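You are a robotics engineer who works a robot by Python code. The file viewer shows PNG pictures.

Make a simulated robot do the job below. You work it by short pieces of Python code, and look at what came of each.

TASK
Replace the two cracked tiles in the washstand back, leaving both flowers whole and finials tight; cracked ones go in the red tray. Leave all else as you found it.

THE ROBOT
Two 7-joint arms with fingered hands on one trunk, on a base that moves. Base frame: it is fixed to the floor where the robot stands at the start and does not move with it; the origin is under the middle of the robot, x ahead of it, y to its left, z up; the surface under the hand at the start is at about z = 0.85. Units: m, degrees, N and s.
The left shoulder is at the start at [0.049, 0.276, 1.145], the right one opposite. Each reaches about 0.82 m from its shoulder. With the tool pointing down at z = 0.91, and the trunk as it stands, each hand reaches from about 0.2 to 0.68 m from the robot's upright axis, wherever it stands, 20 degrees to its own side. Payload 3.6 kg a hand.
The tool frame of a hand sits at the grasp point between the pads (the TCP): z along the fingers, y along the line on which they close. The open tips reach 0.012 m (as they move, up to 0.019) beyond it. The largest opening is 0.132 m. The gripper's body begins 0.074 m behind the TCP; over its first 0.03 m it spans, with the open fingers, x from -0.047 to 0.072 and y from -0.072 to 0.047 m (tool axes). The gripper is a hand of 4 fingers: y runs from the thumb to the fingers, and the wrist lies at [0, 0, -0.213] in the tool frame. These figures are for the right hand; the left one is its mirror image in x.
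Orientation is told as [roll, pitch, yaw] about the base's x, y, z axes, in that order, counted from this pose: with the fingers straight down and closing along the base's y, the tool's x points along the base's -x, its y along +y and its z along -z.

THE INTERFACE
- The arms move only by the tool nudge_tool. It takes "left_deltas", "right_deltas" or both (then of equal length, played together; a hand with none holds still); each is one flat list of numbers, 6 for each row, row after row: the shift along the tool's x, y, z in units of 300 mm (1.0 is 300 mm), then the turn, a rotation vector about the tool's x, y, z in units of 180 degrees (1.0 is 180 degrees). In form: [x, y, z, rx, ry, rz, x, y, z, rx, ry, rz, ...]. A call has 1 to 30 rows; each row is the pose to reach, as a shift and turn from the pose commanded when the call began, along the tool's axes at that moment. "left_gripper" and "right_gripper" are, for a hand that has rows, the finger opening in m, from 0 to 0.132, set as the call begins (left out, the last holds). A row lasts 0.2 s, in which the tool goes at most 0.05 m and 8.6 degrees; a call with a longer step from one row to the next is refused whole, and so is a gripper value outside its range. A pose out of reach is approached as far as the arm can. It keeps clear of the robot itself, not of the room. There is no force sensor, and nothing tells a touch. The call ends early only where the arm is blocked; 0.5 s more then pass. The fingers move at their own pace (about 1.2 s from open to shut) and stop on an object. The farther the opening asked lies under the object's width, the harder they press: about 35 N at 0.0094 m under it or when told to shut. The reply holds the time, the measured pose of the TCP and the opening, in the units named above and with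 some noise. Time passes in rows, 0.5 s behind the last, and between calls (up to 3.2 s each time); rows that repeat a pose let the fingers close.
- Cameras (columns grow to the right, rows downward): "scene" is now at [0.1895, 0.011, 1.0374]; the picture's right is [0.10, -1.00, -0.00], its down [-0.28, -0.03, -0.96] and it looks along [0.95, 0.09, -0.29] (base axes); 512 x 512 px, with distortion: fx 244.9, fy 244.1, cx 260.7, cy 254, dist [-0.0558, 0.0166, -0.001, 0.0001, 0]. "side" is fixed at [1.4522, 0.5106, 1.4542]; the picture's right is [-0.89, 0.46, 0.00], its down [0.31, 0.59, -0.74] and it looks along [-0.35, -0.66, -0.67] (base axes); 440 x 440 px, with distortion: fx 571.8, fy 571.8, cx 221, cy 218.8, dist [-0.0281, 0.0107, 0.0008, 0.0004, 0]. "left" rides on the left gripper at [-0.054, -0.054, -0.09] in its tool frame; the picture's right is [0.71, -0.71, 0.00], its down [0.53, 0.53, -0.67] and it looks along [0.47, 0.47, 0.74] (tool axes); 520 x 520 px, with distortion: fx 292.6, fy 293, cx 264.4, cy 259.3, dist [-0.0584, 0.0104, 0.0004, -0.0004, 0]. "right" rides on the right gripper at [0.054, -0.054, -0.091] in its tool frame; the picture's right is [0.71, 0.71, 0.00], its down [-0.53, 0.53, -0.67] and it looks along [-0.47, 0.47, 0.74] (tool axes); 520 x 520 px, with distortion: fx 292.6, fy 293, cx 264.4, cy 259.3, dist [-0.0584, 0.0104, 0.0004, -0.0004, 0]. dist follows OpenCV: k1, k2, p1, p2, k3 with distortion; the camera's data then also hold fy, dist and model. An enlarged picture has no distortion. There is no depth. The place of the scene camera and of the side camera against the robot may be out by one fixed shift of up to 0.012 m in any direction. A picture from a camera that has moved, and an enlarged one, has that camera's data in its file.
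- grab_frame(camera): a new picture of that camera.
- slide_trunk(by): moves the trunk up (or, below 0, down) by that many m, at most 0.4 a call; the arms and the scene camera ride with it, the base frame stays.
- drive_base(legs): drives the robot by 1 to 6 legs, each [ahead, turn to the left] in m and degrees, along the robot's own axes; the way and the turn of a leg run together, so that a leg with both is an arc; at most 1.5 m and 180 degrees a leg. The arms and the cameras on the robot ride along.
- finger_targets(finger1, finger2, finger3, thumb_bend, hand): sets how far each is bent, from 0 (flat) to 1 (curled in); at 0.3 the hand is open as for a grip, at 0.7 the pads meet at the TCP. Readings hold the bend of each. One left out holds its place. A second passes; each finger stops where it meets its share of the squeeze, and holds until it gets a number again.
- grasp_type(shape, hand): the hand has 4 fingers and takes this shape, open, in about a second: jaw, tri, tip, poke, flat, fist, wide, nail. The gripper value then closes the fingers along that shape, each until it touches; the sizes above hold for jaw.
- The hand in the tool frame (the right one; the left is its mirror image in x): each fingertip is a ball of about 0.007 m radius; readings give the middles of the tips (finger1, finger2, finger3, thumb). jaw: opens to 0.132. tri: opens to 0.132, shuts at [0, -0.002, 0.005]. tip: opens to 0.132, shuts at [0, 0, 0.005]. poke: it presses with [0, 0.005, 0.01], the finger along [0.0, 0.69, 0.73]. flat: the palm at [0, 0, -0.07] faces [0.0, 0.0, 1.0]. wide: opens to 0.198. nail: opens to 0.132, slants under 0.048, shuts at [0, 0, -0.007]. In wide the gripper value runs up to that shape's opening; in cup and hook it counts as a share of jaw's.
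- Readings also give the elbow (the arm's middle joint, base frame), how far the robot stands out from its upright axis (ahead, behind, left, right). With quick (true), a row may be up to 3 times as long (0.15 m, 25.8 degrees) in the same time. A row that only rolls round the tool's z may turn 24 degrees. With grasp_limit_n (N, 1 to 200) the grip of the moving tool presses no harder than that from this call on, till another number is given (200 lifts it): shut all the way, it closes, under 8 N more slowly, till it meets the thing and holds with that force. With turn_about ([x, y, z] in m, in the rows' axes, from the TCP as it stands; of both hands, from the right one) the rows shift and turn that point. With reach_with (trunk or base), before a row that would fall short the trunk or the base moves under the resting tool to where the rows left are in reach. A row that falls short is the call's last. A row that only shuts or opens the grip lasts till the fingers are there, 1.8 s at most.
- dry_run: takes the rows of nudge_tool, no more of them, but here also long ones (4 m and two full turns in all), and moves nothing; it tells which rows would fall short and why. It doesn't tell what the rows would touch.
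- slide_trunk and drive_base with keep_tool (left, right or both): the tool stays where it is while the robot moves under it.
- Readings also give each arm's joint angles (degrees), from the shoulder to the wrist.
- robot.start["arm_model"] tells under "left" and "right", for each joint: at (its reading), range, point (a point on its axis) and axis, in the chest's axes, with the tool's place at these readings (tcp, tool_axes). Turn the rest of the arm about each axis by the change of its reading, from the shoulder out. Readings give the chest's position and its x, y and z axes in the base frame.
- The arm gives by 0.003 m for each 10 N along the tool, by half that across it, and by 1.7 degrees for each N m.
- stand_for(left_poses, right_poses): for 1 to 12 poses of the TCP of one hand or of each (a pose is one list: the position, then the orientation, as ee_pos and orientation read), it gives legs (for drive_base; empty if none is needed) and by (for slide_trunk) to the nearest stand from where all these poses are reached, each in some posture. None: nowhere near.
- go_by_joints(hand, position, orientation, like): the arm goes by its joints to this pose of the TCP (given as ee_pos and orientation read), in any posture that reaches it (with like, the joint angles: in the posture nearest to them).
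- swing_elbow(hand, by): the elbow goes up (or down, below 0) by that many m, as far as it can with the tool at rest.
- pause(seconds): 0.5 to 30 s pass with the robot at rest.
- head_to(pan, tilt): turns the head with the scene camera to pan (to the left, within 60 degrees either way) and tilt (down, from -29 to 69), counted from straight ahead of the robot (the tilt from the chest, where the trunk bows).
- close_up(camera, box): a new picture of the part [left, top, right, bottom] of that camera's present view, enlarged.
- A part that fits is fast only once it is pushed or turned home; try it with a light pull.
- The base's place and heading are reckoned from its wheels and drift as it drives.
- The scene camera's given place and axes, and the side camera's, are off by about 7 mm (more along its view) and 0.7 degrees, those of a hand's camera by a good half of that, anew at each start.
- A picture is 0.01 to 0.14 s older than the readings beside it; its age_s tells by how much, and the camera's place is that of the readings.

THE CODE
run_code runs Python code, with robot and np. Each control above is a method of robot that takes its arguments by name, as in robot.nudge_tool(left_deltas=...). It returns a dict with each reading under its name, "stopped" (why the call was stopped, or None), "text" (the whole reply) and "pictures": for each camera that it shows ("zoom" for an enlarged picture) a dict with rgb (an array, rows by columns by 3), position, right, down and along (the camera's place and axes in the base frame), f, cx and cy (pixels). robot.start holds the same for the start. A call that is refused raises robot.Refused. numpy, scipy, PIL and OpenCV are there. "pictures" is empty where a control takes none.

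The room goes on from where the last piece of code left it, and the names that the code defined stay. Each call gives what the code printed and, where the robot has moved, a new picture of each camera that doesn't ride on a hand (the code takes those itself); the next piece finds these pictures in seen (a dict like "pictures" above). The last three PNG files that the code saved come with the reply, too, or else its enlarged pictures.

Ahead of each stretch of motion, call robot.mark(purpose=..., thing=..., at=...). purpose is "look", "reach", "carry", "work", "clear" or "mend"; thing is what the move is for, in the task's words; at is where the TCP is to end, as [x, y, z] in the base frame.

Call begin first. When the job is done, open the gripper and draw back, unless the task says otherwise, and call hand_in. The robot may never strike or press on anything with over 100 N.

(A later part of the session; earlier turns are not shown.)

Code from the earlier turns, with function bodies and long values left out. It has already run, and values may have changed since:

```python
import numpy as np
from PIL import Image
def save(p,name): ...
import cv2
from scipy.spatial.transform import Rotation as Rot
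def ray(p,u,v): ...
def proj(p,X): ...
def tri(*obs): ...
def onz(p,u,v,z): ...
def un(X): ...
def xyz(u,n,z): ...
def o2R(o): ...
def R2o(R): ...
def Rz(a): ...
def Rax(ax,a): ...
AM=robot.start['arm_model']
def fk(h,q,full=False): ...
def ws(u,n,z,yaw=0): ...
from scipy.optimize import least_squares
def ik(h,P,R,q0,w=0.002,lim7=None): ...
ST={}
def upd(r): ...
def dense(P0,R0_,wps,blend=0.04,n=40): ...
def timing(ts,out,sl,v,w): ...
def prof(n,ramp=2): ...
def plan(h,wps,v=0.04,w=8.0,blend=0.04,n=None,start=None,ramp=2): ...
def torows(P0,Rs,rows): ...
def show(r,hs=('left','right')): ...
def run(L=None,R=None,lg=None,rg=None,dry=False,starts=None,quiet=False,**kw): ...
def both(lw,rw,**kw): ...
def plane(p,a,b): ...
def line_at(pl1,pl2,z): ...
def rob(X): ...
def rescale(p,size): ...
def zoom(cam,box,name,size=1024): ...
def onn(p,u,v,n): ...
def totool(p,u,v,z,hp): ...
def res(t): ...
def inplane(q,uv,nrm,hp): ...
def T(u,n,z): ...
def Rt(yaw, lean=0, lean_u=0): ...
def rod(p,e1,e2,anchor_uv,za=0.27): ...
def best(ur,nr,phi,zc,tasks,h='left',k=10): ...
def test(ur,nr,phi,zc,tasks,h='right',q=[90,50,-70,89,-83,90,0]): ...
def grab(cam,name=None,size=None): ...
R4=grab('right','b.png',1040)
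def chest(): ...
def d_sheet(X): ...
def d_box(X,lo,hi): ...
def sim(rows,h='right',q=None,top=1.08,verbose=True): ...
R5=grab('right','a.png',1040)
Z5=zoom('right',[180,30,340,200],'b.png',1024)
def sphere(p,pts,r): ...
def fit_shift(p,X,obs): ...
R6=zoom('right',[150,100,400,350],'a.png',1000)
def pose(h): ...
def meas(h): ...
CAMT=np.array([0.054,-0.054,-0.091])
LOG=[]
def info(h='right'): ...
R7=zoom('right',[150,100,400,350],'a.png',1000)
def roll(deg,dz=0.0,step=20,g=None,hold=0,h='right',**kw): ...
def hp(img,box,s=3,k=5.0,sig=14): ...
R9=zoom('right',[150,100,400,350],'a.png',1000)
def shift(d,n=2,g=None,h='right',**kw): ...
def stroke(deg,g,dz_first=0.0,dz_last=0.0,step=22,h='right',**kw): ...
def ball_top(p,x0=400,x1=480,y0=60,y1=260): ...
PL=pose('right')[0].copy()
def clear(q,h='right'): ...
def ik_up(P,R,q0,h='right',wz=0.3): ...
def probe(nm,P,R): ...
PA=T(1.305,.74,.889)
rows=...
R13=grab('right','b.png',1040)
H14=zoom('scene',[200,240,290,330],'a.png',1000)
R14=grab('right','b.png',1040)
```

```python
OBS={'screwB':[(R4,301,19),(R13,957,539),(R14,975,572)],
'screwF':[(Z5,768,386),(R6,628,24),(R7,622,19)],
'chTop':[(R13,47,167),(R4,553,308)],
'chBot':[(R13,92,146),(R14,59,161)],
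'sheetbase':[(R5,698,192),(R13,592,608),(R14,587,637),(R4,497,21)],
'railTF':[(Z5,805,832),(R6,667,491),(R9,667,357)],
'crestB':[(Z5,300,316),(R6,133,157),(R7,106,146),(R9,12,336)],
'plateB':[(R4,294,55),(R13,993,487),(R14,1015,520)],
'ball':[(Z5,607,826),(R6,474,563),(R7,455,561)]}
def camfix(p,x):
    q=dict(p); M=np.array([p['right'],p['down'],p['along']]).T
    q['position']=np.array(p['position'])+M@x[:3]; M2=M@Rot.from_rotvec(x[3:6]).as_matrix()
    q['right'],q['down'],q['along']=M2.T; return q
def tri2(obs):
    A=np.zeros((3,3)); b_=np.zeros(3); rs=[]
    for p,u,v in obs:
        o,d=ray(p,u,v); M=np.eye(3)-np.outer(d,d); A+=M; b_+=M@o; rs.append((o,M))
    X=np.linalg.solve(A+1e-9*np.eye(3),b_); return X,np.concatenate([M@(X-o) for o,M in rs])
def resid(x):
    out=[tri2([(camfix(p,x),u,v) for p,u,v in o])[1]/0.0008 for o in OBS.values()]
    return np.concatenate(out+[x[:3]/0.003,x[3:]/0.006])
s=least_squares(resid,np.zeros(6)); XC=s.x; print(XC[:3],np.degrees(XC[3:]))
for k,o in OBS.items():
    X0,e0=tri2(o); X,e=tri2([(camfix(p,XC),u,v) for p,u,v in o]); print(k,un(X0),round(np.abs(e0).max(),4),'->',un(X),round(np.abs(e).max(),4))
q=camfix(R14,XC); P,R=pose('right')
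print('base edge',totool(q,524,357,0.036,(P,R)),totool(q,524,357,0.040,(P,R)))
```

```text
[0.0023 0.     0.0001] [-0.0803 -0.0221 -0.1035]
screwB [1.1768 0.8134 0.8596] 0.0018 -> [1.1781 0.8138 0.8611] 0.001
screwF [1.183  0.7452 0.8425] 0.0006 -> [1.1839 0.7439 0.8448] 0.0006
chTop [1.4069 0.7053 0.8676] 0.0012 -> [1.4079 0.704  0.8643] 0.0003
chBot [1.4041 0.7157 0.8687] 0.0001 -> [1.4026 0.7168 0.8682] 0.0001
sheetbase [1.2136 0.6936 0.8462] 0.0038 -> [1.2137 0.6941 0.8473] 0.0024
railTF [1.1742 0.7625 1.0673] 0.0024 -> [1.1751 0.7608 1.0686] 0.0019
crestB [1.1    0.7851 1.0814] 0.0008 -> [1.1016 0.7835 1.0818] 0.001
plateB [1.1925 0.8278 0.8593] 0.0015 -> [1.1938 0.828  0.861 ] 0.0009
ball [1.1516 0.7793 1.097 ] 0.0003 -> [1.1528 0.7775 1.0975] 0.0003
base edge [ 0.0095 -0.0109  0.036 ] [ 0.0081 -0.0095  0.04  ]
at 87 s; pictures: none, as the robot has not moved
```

```python
r=shift([0,0,-0.003],2); info()
H15=zoom('scene',[200,240,290,330],'a.png',1000)
def shiftpx(a,b,box):
    x0,y0,x1,y1=box; A=cv2.cvtColor(a['rgb'],cv2.COLOR_RGB2GRAY).astype(np.float32); B=cv2.cvtColor(b['rgb'],cv2.COLOR_RGB2GRAY).astype(np.float32)
    m=60; X0,Y0=max(0,x0-m),max(0,y0-m)
    res=cv2.matchTemplate(B[Y0:y1+m,X0:x1+m],A[y0:y1,x0:x1],cv2.TM_CCOEFF_NORMED); _,mx,_,loc=cv2.minMaxLoc(res)
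    return loc[0]+X0-x0,loc[1]+Y0-y0,round(mx,3)
print('finial',shiftpx(H14,H15,(420,840,570,935)),'hand',shiftpx(H14,H15,(330,300,560,560)),'tray',shiftpx(H14,H15,(10,450,200,640)))
```

```text
cmd [1.305 0.74  0.885] meas-cmd [-0.0002  0.0012  0.0017] cam in cmd tool [ 0.0548 -0.0539 -0.0919] along [-0.4699  0.4678  0.7486] right [0.7058 0.7085 0.0003]
 tips [[0.018, 0.001, 0.005], [0.0001, 0.0138, 0.0048], [-0.0163, -0.0005, 0.0034], [-0.0005, -0.0178, 0.0043]] open 0.0222 j [60.5, 29.6, -86.5, 53.9, -98.3, 59.1, -12.3]
finial (6, 13, 0.962) hand (8, 17, 0.995) tray (0, 0, 0.998)
at 88 s; pictures: scene, side, a.png
```

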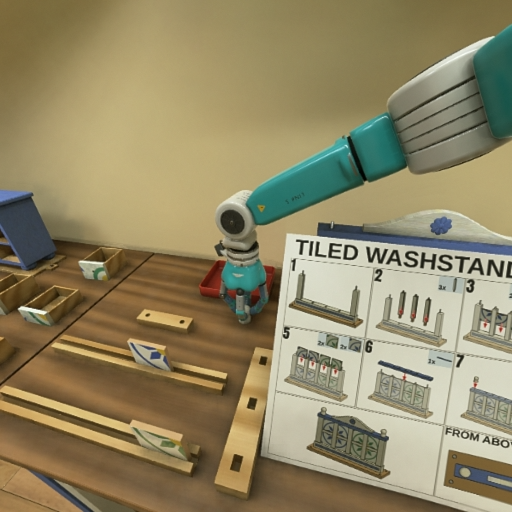

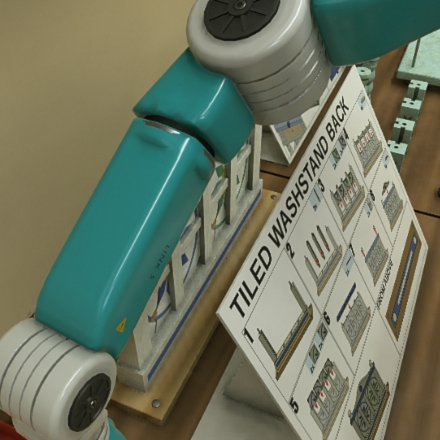

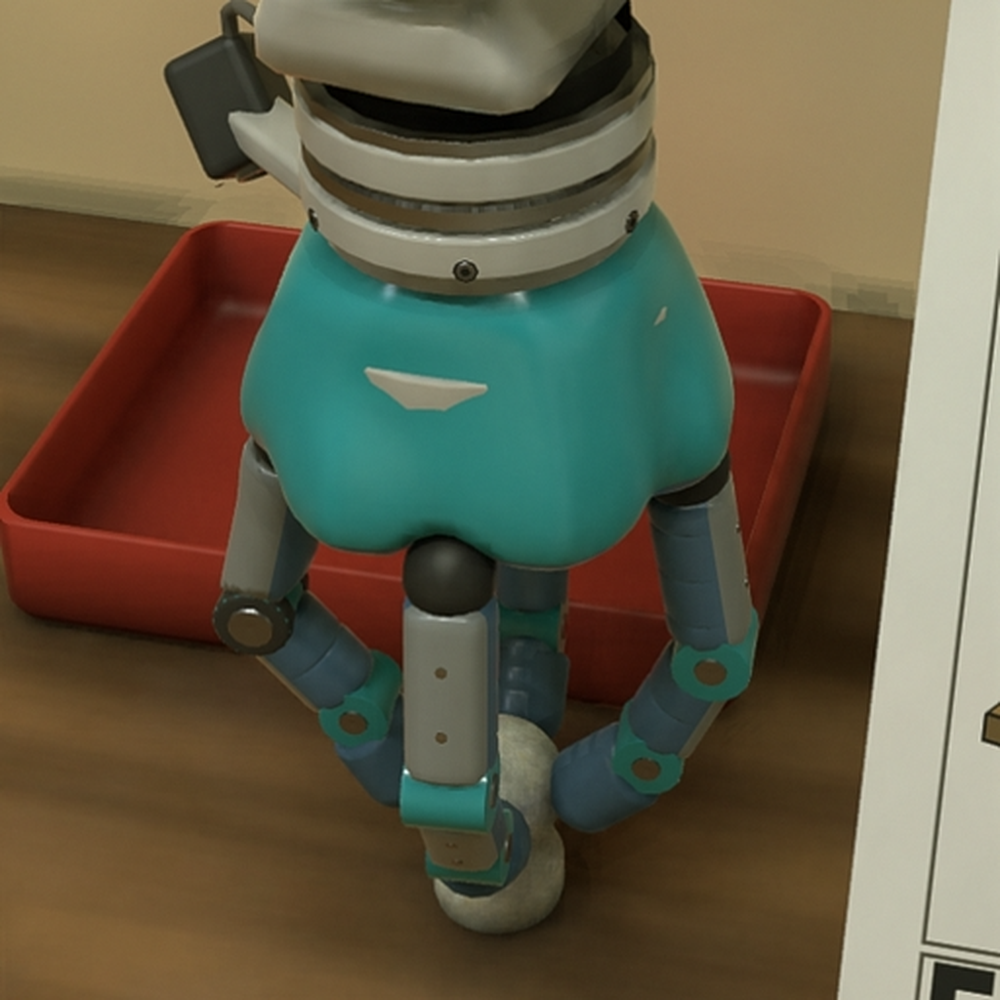

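```python
r=shift([0,0,-0.003],2); info()
H16=zoom('scene',[200,240,290,330],'a.png',1000)
print('finial',shiftpx(H15,H16,(425,850,575,945)),'hand',shiftpx(H15,H16,(330,300,560,560)),'tray',shiftpx(H15,H16,(10,450,200,640)))
```

```text
cmd [1.305 0.74  0.882] meas-cmd [-0.0002  0.0006  0.0034] cam in cmd tool [ 0.0543 -0.054  -0.0939] along [-0.4678  0.4674  0.75  ] right [ 0.7063  0.7079 -0.0006]
 tips [[0.0157, 0.0001, 0.0043], [0.0001, 0.0138, 0.0048], [-0.0163, -0.0005, 0.0034], [-0.0005, -0.0178, 0.0043]] open 0.0221 j [60.4, 29.3, -86.5, 53.4, -98.3, 59.0, -12.4]
finial (-3, 4, 0.974) hand (-4, 6, 0.997) tray (0, 0, 0.997)
at 89 s; pictures: scene, side, a.png
```

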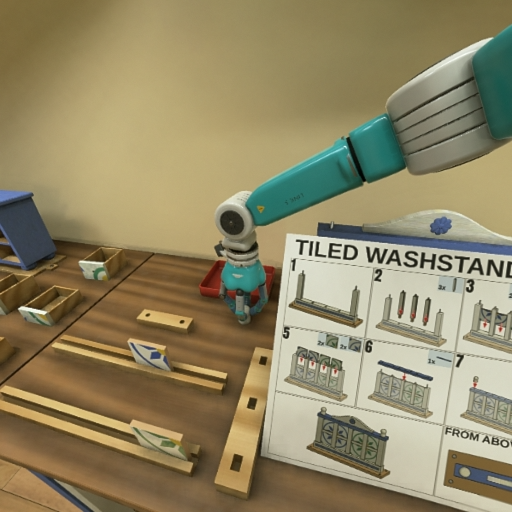

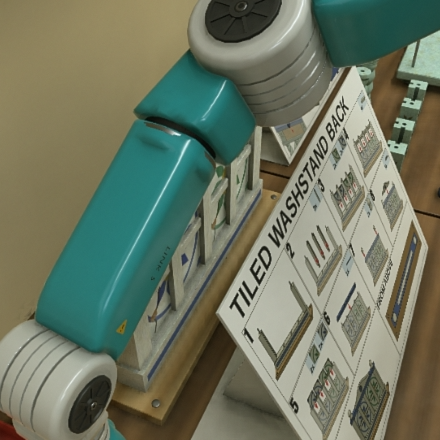

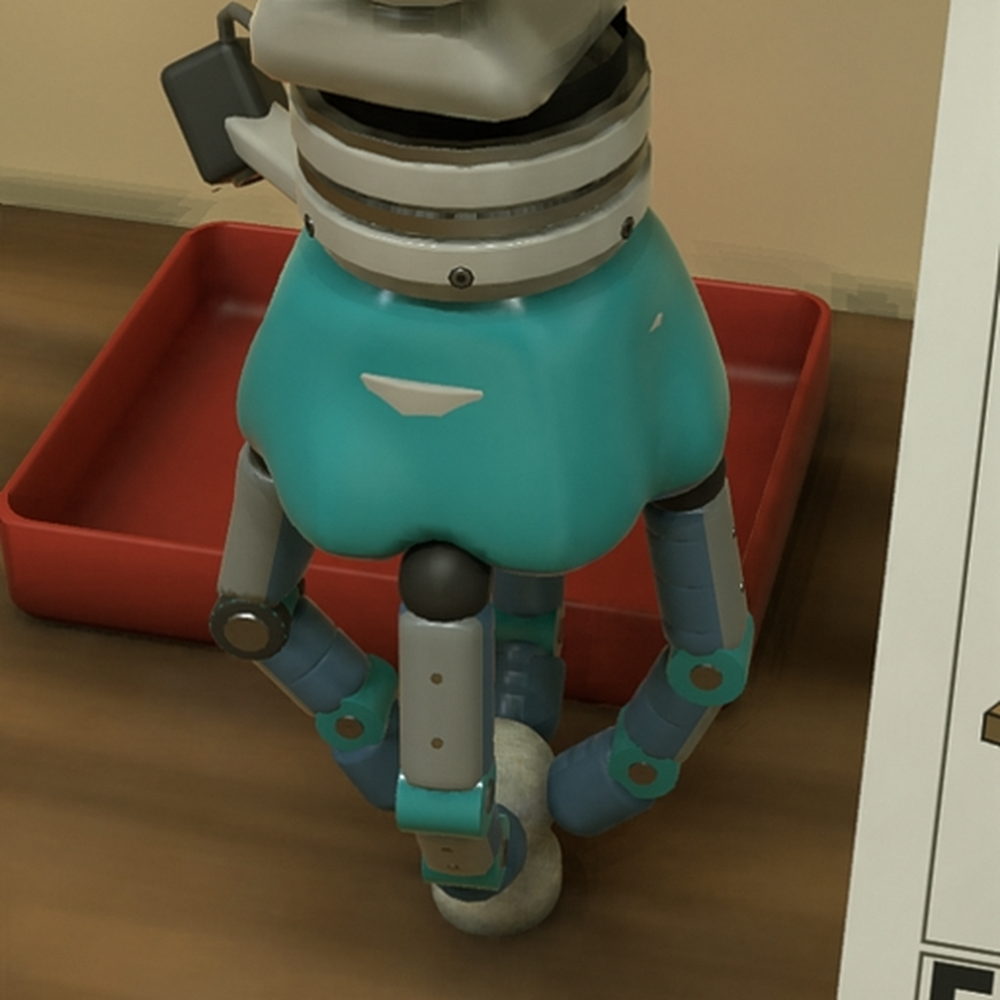

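```python
PARK={'finL':(pose('right')[0].copy(),185)}
P,R=pose('right')
rows=[(P,R)]+plan('right',[(P+[0,0,.05],Rt(178)),(T(1.27,.76,1.13),Rt(125)),(T(1.12,.778,1.19),Rt(70)),(T(.90,.777,1.185),Rt(-5)),(T(.81,.777,1.16),Rt(-40))],v=[0.025,.045,.045,.045,.04],w=8.4,blend=[0.02,.06,.06,.04])
print(len(rows)); sim(rows,top=1.125)
robot.mark(purpose='reach',thing='right finial',at=list(T(.81,.777,1.105)))
r=run(R=rows,rg=0.05); info()
Z17=zoom('right',[160,50,360,250],'a.png',1000)
D17=zoom('side',[190,0,310,120],'b.png',1000)
D17L=zoom('side',[70,190,170,290],'c.png',1000)
```

```text
31
end q [ 63. 129. -94. 115. -73.  60. 168.] elbow [0.6776 0.5601 1.5118] {'reach': (-0.0, 30), 'ang': (-0.0, 30), 'jmargin': (4.301, 30), 'fore-sheet': (0.019, 0), 'fore-frame': (0.028, 0)}
t 96.7 stopped None
right unz [0.8073 0.7753 1.1611] ori [  0.3   0.1 -90.5] open 0.0507 jaw bend [0.55, 0.55, 0.55, 0.54] q [58.0, 130.4, -90.6, 115.8, -71.5, 57.8, 166.6]
 cmd [0.81  0.777 1.16 ] meas-cmd [-0.0027 -0.0017  0.0011] cam in cmd tool [ 0.0541 -0.0566 -0.0907] along [-0.4746  0.4731  0.7423] right [ 0.7028  0.7115 -0.0041]
 tips [[0.0319, -0.0001, 0.0047], [0.0005, 0.0317, 0.0055], [-0.0324, -0.0003, 0.0046], [0.0004, -0.0315, 0.0052]] open 0.0507 j [58.0, 130.4, -90.6, 115.8, -71.5, 57.8, 166.6]
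at 97 s; pictures: scene, side, a.png, b.png, c.png
```

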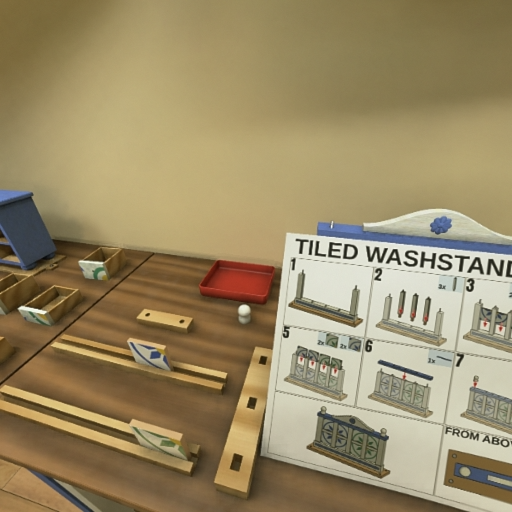

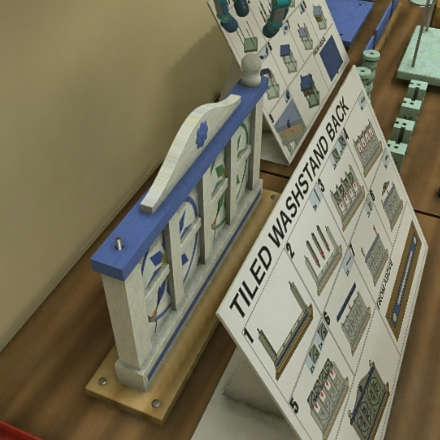

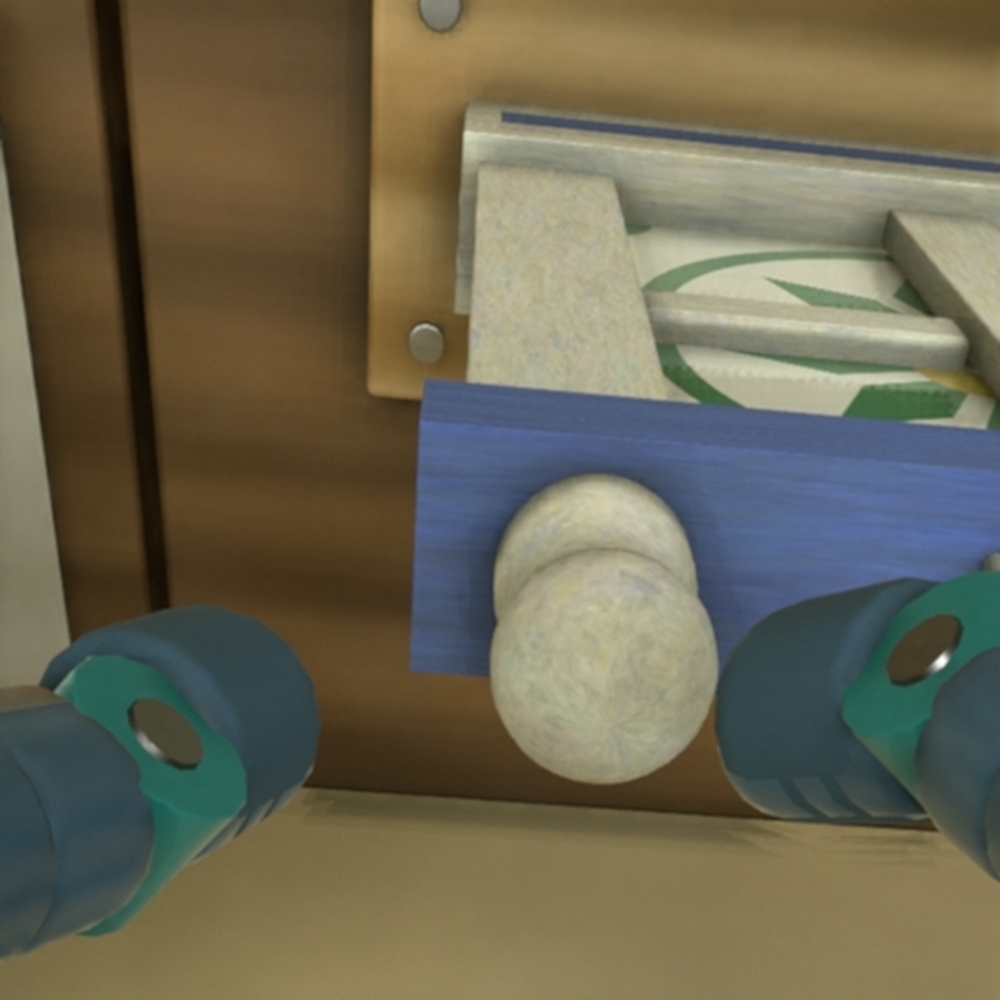

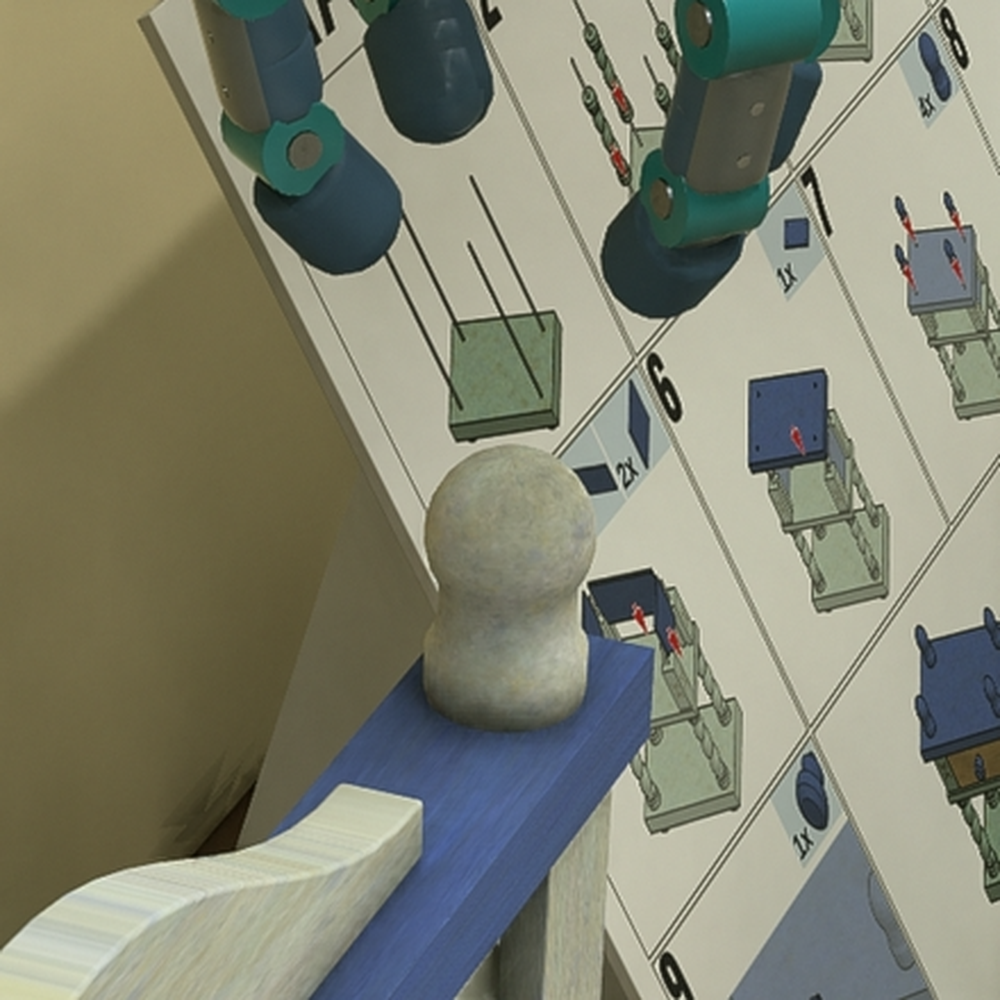

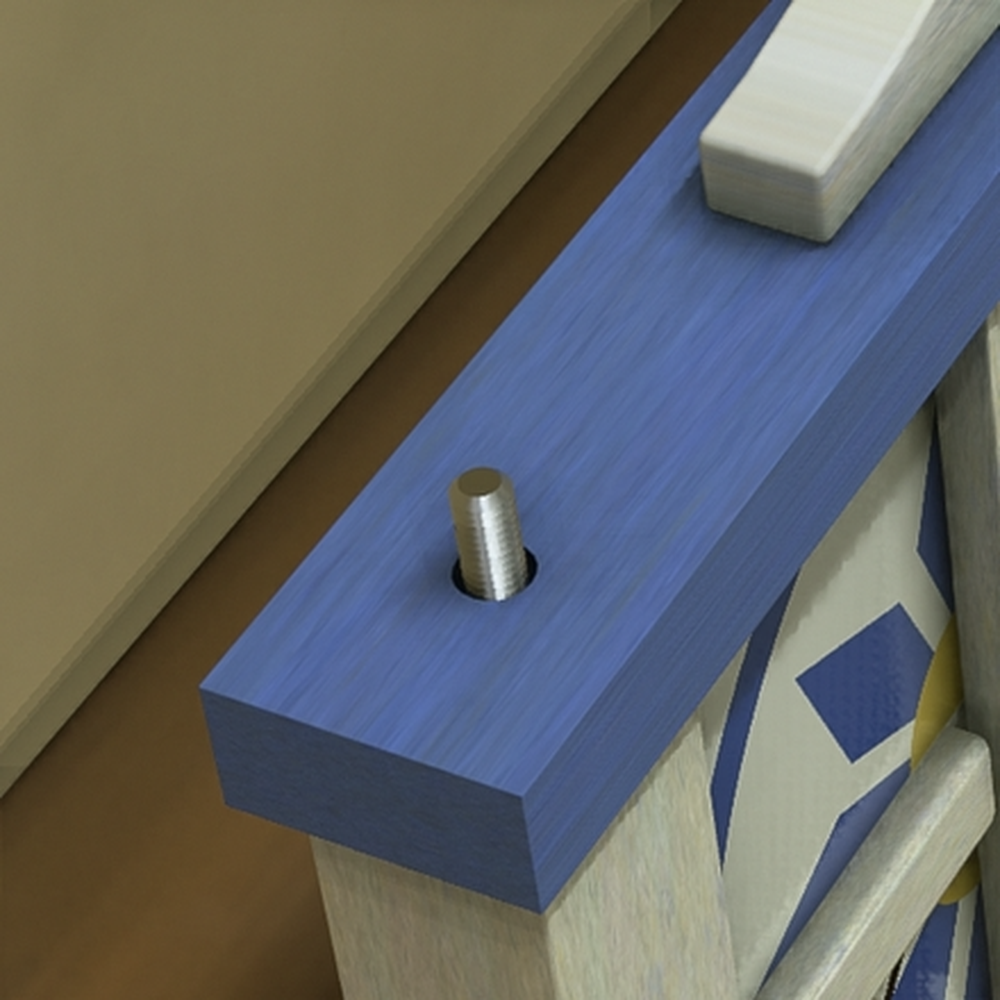

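```python
def actual(p=None,h='right'):
    """the hand's pose as the camera's pose tells it"""
    if p is None: p=robot.grab_frame(camera=h)['pictures'][h]
    M=np.array([p['right'],p['down'],p['along']]).T
    R=M@MC.T; u_,_,v_=np.linalg.svd(R); R=u_@v_
    return np.array(p['position'])-R@CAMT,R
# mean camera axes in the tool frame
Ms=[R.T@M for P,R,c_,M,m_ in LOG]; MC=Rot.from_matrix(np.array(Ms)).mean().as_matrix(); print(MC)
print('cam in measured tool',np.mean([m_[1].T@(c_-m_[0]) for P,R,c_,M,m_ in LOG],0),np.std([m_[1].T@(c_-m_[0]) for P,R,c_,M,m_ in LOG],0))
for P,R,c_,M,m_ in LOG:
    Ra=M@MC.T; print(un(c_-Ra@CAMT-P)*1000,np.degrees(un(Rot.from_matrix(Ra@R.T).as_rotvec())),un(m_[0]-P)*1000)
print('R7 ball in tool',[totool(R7,455,561,z,actual(R7)) for z in(0.005,0.008)])
for z in (1.0975,1.100): print('ball R',un(onz(Z17,604,667,z)),'ball L',un(onz(Z5,607,826,z)))
print(un(sphere(Z17,[(491,665),(718,665),(605,784),(604,548)],0.013)),un(sphere(Z5,[(478,828),(736,826),(610,962),(605,691)],0.013)))
print('rail',[un(onz(Z17,*uv,1.0675)) for uv in [(420,421),(411,670),(1000,468)]])
```

```text
[[ 0.7042 -0.5289 -0.4736]
 [ 0.71    0.5235  0.4711]
 [-0.0012 -0.668   0.7442]]
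cam in measured tool [ 0.0539 -0.0543 -0.0901] [0.0006 0.0009 0.0007]
[-1.6989  0.1214 -0.4893] [-0.1108 -0.0677 -0.0202] [-1.0789 -0.199   0.3   ]
[-2.2662  0.2157 -0.1858] [0.0776 0.0609 0.0552] [-1.5013  1.4015  0.2   ]
[-1.5926  0.8607 -0.4197] [-0.2955  0.2118  0.0668] [-1.719   1.3503  1.    ]
[-1.484   0.908  -3.2744] [-0.0237  0.1758 -0.0606] [-1.719   1.3503 -1.7   ]
[-1.6082  0.3254 -0.3821] [-0.0675  0.2179  0.0022] [-1.2581  0.9534 -0.8   ]
[-0.9273  0.4344 -3.543 ] [-0.0465 -0.0017 -0.2021] [-1.3989  0.9662 -3.5   ]
[-2.1126 -0.3279 -2.703 ] [-0.2368  0.0143  0.1548] [-1.8729 -1.1208 -2.1   ]
[-1.7468  0.344  -2.4888] [ 0.053  -0.0138 -0.1733] [-1.9111  0.7998  0.18  ]
[0.3499 1.1176 1.1325] [-0.3106  0.3288 -0.1398] [-1.1557  0.518   1.76  ]
[0.8477 0.5252 1.0337] [-0.1279  0.2538  0.0134] [-0.5523  0.208   1.9   ]
[ 2.2382 -0.3464  0.7537] [-0.0664  0.3929  0.132 ] [0.6769 1.2322 1.2   ]
[0.4413 1.2436 0.3963] [-0.1743  0.3443  0.1232] [-0.2449  1.2451  1.7   ]
[0.544  0.9944 2.2374] [-0.2989  0.4099  0.167 ] [-0.2322  0.6049  3.4   ]
[-1.7977 -1.4536 -0.0821] [-0.1468  0.1756 -0.1187] [-2.7161 -1.7     1.1   ]
R7 ball in tool [array([ 0.0008, -0.0013,  0.005 ]), array([-0.0009,  0.0003,  0.008 ])]
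ball R [0.818  0.7764 1.0975] ball L [1.1513 0.7794 1.0975]
ball R [0.8178 0.7752 1.1   ] ball L [1.1502 0.779  1.1   ]
[0.8176 0.7745 1.1016] [1.1504 0.7791 1.1003]
rail [array([0.7944, 0.7602, 1.0675]), array([0.7942, 0.7941, 1.0675]), array([0.8685, 0.7601, 1.0675])]
at 97 s; pictures: none, as the robot has not moved
```

```python
CAMT=np.array([0.0539,-0.0543,-0.0903])
PR=T(.8209,.7766,1.105)
rows=plan('right',[(PR+[0,0,.025],Rt(-39)),(PR,Rt(-39))],v=0.02,blend=0.012)
sim(rows,top=1.125)
r=run(R=rows,quiet=True)
Z18=zoom('right',[150,100,400,350],'a.png',1000); info()
print('ball in tool',actual(Z18)[1].T@(onz(Z17,604,667,1.099)-actual(Z18)[0]))
```

```text
end q [ 55. 122. -95. 115. -77.  49. 171.] elbow [0.6921 0.5929 1.5008] {'reach': (-0.0, 4), 'ang': (-0.0, 4), 'jmargin': (0.703, 4)}
 cmd [0.8209 0.7766 1.105 ] meas-cmd [-0.0023 -0.0008  0.0015] cam in cmd tool [ 0.0534 -0.0559 -0.0908] along [-0.4748  0.4729  0.7422] right [ 0.7027  0.7115 -0.0036]
 tips [[0.0319, -0.0001, 0.0047], [0.0005, 0.0317, 0.0055], [-0.0324, -0.0003, 0.0046], [0.0004, -0.0315, 0.0052]] open 0.0507 j [53.7, 123.5, -94.3, 115.4, -76.3, 48.7, 170.7]
ball in tool [-0.0005 -0.0016  0.0067]
at 98 s; pictures: scene, side, a.png
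```

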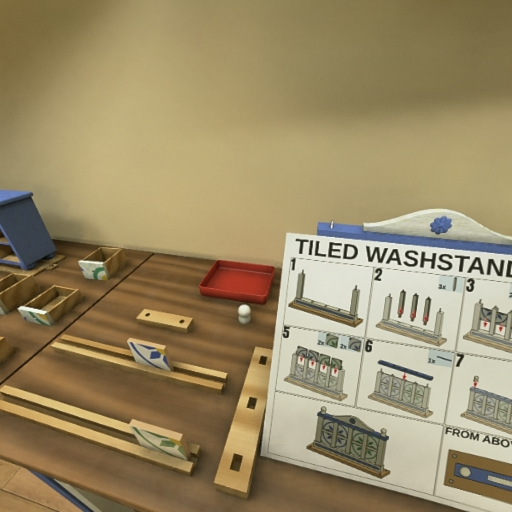

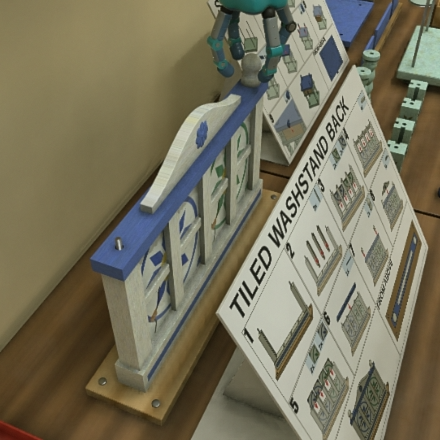

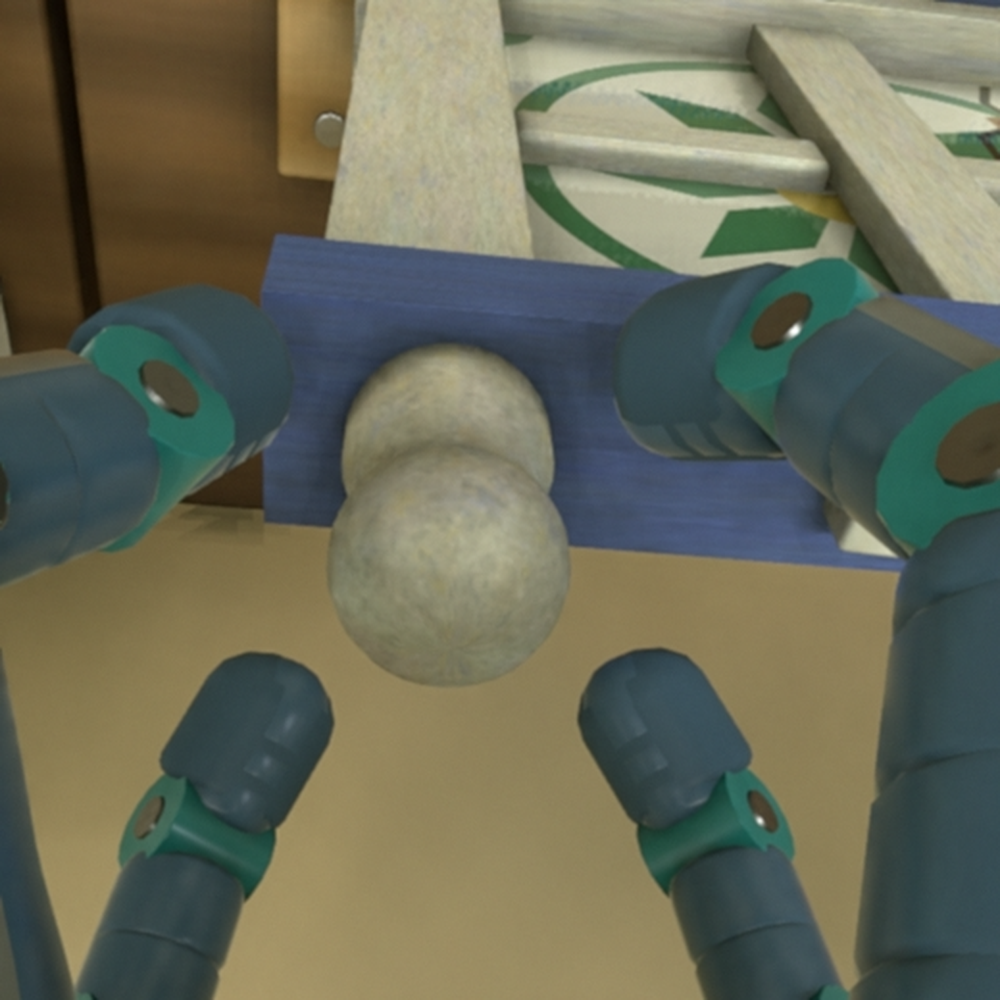

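```python
robot.mark(purpose='work',thing='right finial',at=list(PR))
r=stroke(336,0.0,dz_first=0.001,step=20,grasp_limit_n=200); info()
Z19=zoom('right',[150,100,400,350],None,1000)
D19=zoom('side',[190,0,310,120],'a.png',1000)
Image.fromarray(np.hstack([hp(Z18['rgb'],(320,330,590,700),2),hp(Z19['rgb'],(320,330,590,700),2)])).save('b.png')
print('base',shiftpx(D17,D19,(430,670,590,745)))
```

```text
cmd [0.8209 0.7766 1.106 ] meas-cmd [-0.0022  0.0001  0.0009] cam in cmd tool [ 0.0533 -0.0553 -0.0897] along [-0.477   0.4774  0.7379] right [ 0.7041  0.71   -0.0043]
 tips [[0.0158, 0.001, 0.0044], [-0.0002, 0.014, 0.0042], [-0.0168, 0.0, 0.0041], [-0.0003, -0.017, 0.0048]] open 0.0231 j [67.4, 123.9, -105.4, 115.3, -80.1, 51.9, -164.1]
base (-1, 2, 0.964)
at 104 s; pictures: scene, side, a.png, b.png
```

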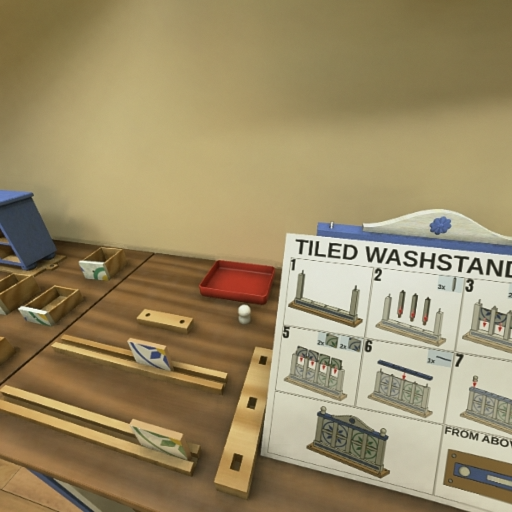

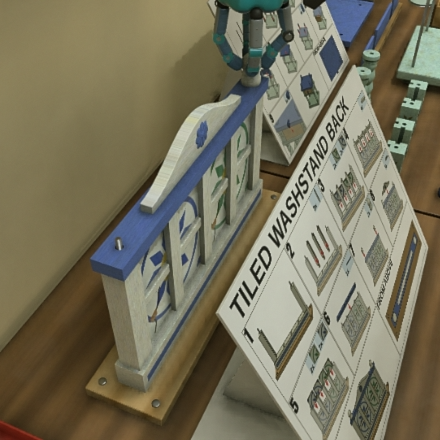

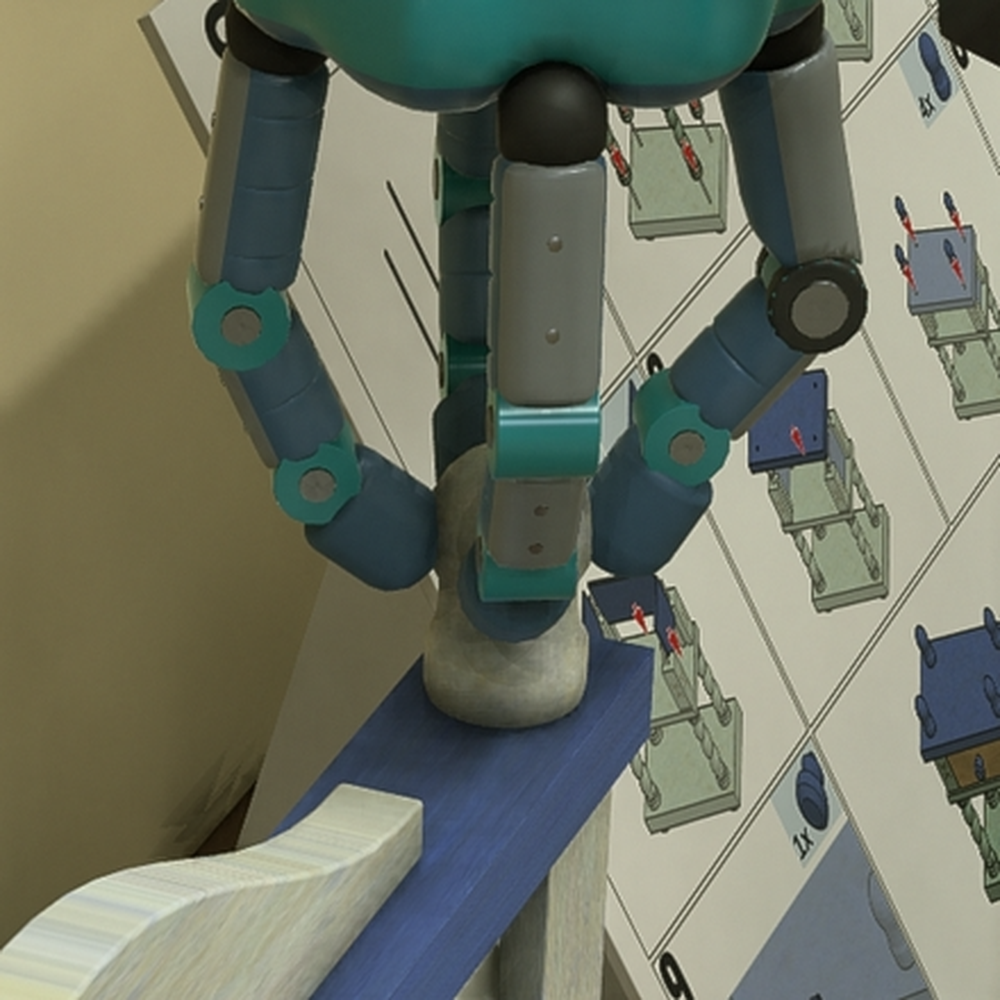

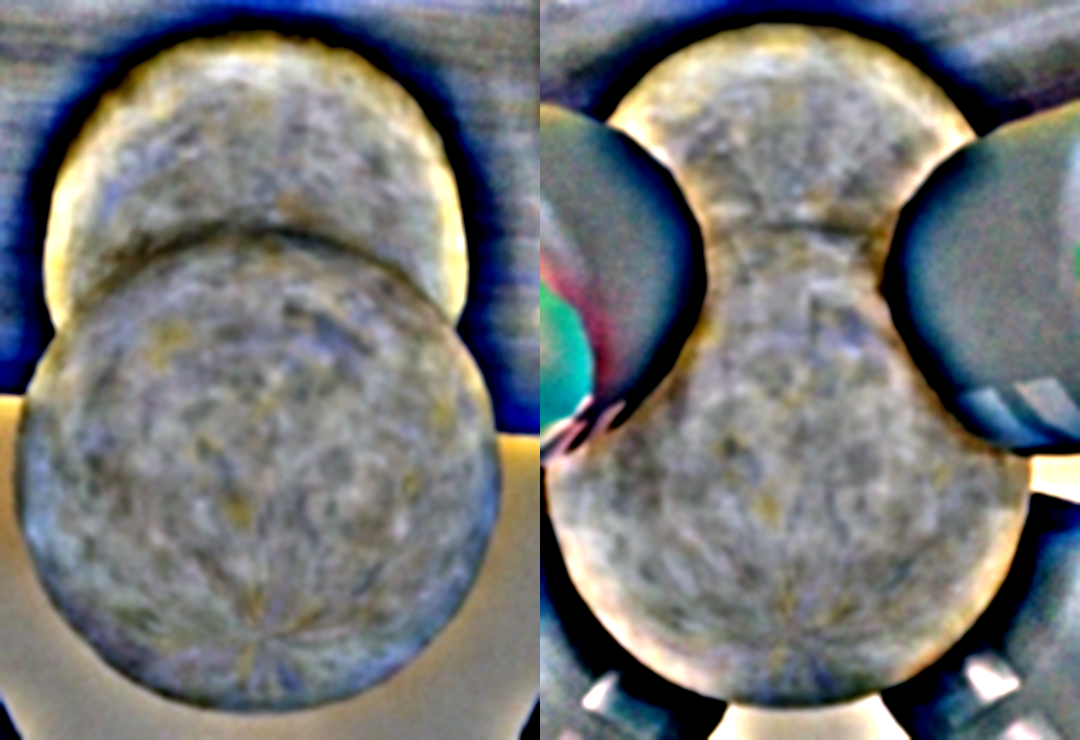

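```python
def base_y(p,x0=490,x1=530,y0=660,y1=760):
    g=cv2.GaussianBlur(p['rgb'][:,:,0].astype(float),(0,0),1.2)[y0:y1,x0:x1].mean(1); d=-np.diff(g); i=int(np.argmax(d)); return y0+i
print(base_y(D17),base_y(D19))
zg=1.106
for k in range(3):
    r=stroke(-334,0.042,dz_first=zg-pose('right')[0][2]+(1e-9))
    if r['stopped']: break
    r=stroke(334,0.0,dz_first=0.0015,grasp_limit_n=20); zg+=0.00093
    D=zoom('side',[190,0,310,120],None,1000); print(k+2,base_y(D)); info()
    if r['stopped']: break
else:
    r=stroke(-334,0.042,dz_first=zg-pose('right')[0][2]+(1e-9))
    r=stroke(220,0.0,dz_first=0.004)
    D=zoom('side',[190,0,310,120],'a.png',1000); print(5,base_y(D)); info()
```

```text
718 726
2 721
 cmd [0.8209 0.7766 1.1075] meas-cmd [-0.0014 -0.0004 -0.0011] cam in cmd tool [ 0.0522 -0.0556 -0.0882] along [-0.4702  0.4756  0.7436] right [ 0.7063  0.7078 -0.0061]
 tips [[0.0159, 0.0001, 0.0046], [-0.0002, 0.0144, 0.004], [-0.0175, 0.0006, 0.0047], [0.0003, -0.0184, 0.0041]] open 0.0238 j [66.2, 123.9, -104.5, 115.3, -79.3, 51.7, -164.7]
3 716
 cmd [0.8209 0.7766 1.1084] meas-cmd [-0.0029 -0.0012  0.0002] cam in cmd tool [ 0.053  -0.0565 -0.0891] along [-0.4719  0.4733  0.7439] right [ 0.7053  0.7089 -0.0036]
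 tips [[0.0163, 0.0, 0.0046], [0.0005, 0.0173, 0.0052], [-0.0178, 0.0002, 0.0056], [-0.0002, -0.017, 0.0049]] open 0.021 j [69.0, 124.3, -106.7, 115.3, -79.8, 52.6, -164.7]
4 710
 cmd [0.8209 0.7766 1.1094] meas-cmd [-0.0004 -0.0009 -0.0025] cam in cmd tool [ 0.0538 -0.0565 -0.0865] along [-0.4732  0.4707  0.7448] right [ 0.7031  0.711  -0.0028]
 tips [[0.0147, 0.0001, 0.004], [0.0002, 0.0165, 0.0045], [-0.0179, -0.0006, 0.0048], [-0.0009, -0.0168, 0.0047]] open 0.0229 j [68.7, 124.1, -106.5, 115.3, -79.9, 52.6, -164.2]
5 708
 cmd [0.8209 0.7766 1.1128] meas-cmd [-0.0017 -0.0005 -0.0009] cam in cmd tool [ 0.0522 -0.0529 -0.0897] along [-0.4692  0.4731  0.7458] right [ 0.7079  0.7063 -0.0026]
 tips [[0.016, 0.0002, 0.005], [-0.0002, 0.0158, 0.0043], [-0.0163, -0.0004, 0.0041], [0.001, -0.0171, 0.0045]] open 0.0232 j [66.1, 124.5, -103.5, 115.5, -79.2, 52.7, -50.8]
at 145 s; pictures: scene, side, a.png
```

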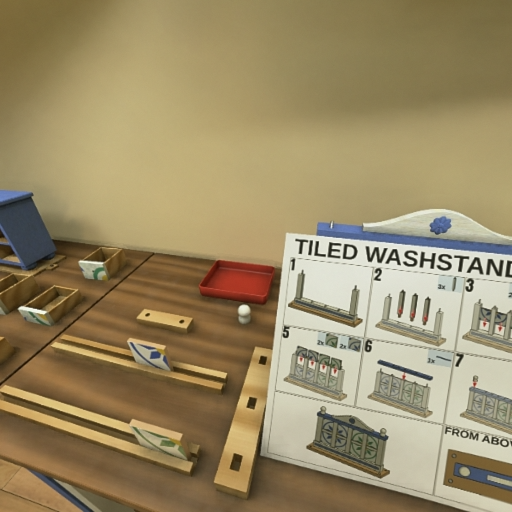

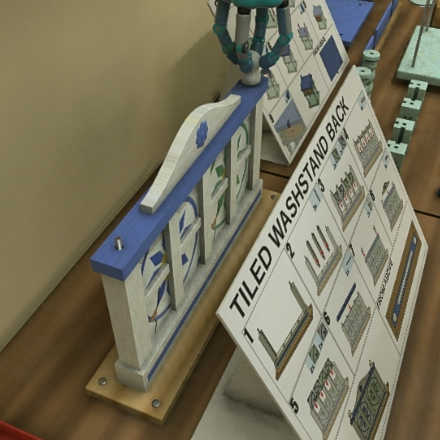

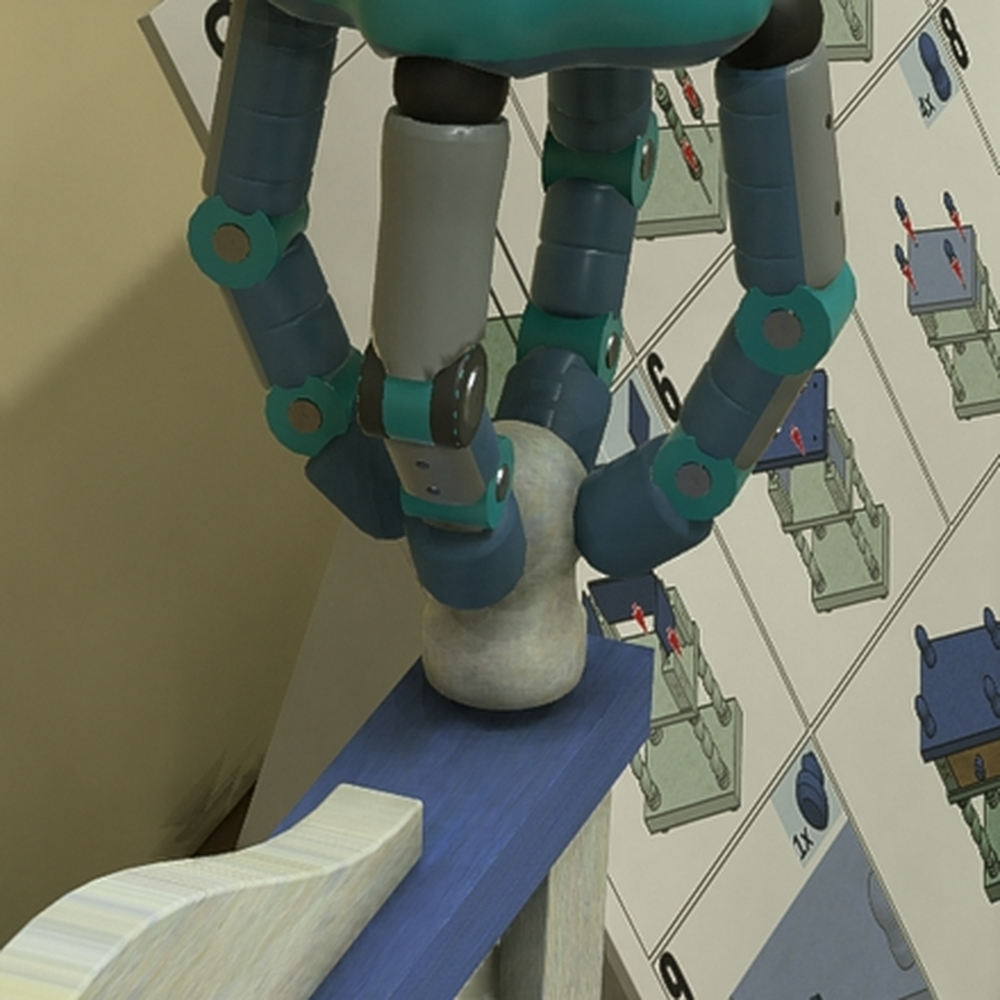

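```python
r=stroke(114,None,dz_last=0.003)
D=zoom('side',[190,0,310,120],'a.png',1000); print(5,base_y(D)); info()
Z20=zoom('right',[150,100,400,350],'b.png',1000)
```

```text
5 697
 cmd [0.8209 0.7766 1.1158] meas-cmd [-0.002  -0.0021 -0.0016] cam in cmd tool [ 0.0535 -0.0558 -0.0883] along [-0.4731  0.4756  0.7416] right [ 0.7061  0.7081 -0.0035]
 tips [[0.0161, 0.0001, 0.0032], [-0.0002, 0.0158, 0.0043], [-0.0166, 0.0001, 0.0035], [0.0001, -0.0155, 0.0044]] open 0.0235 j [67.2, 124.8, -103.9, 115.6, -79.2, 53.6, -164.7]
at 147 s; pictures: scene, side, a.png, b.png
```

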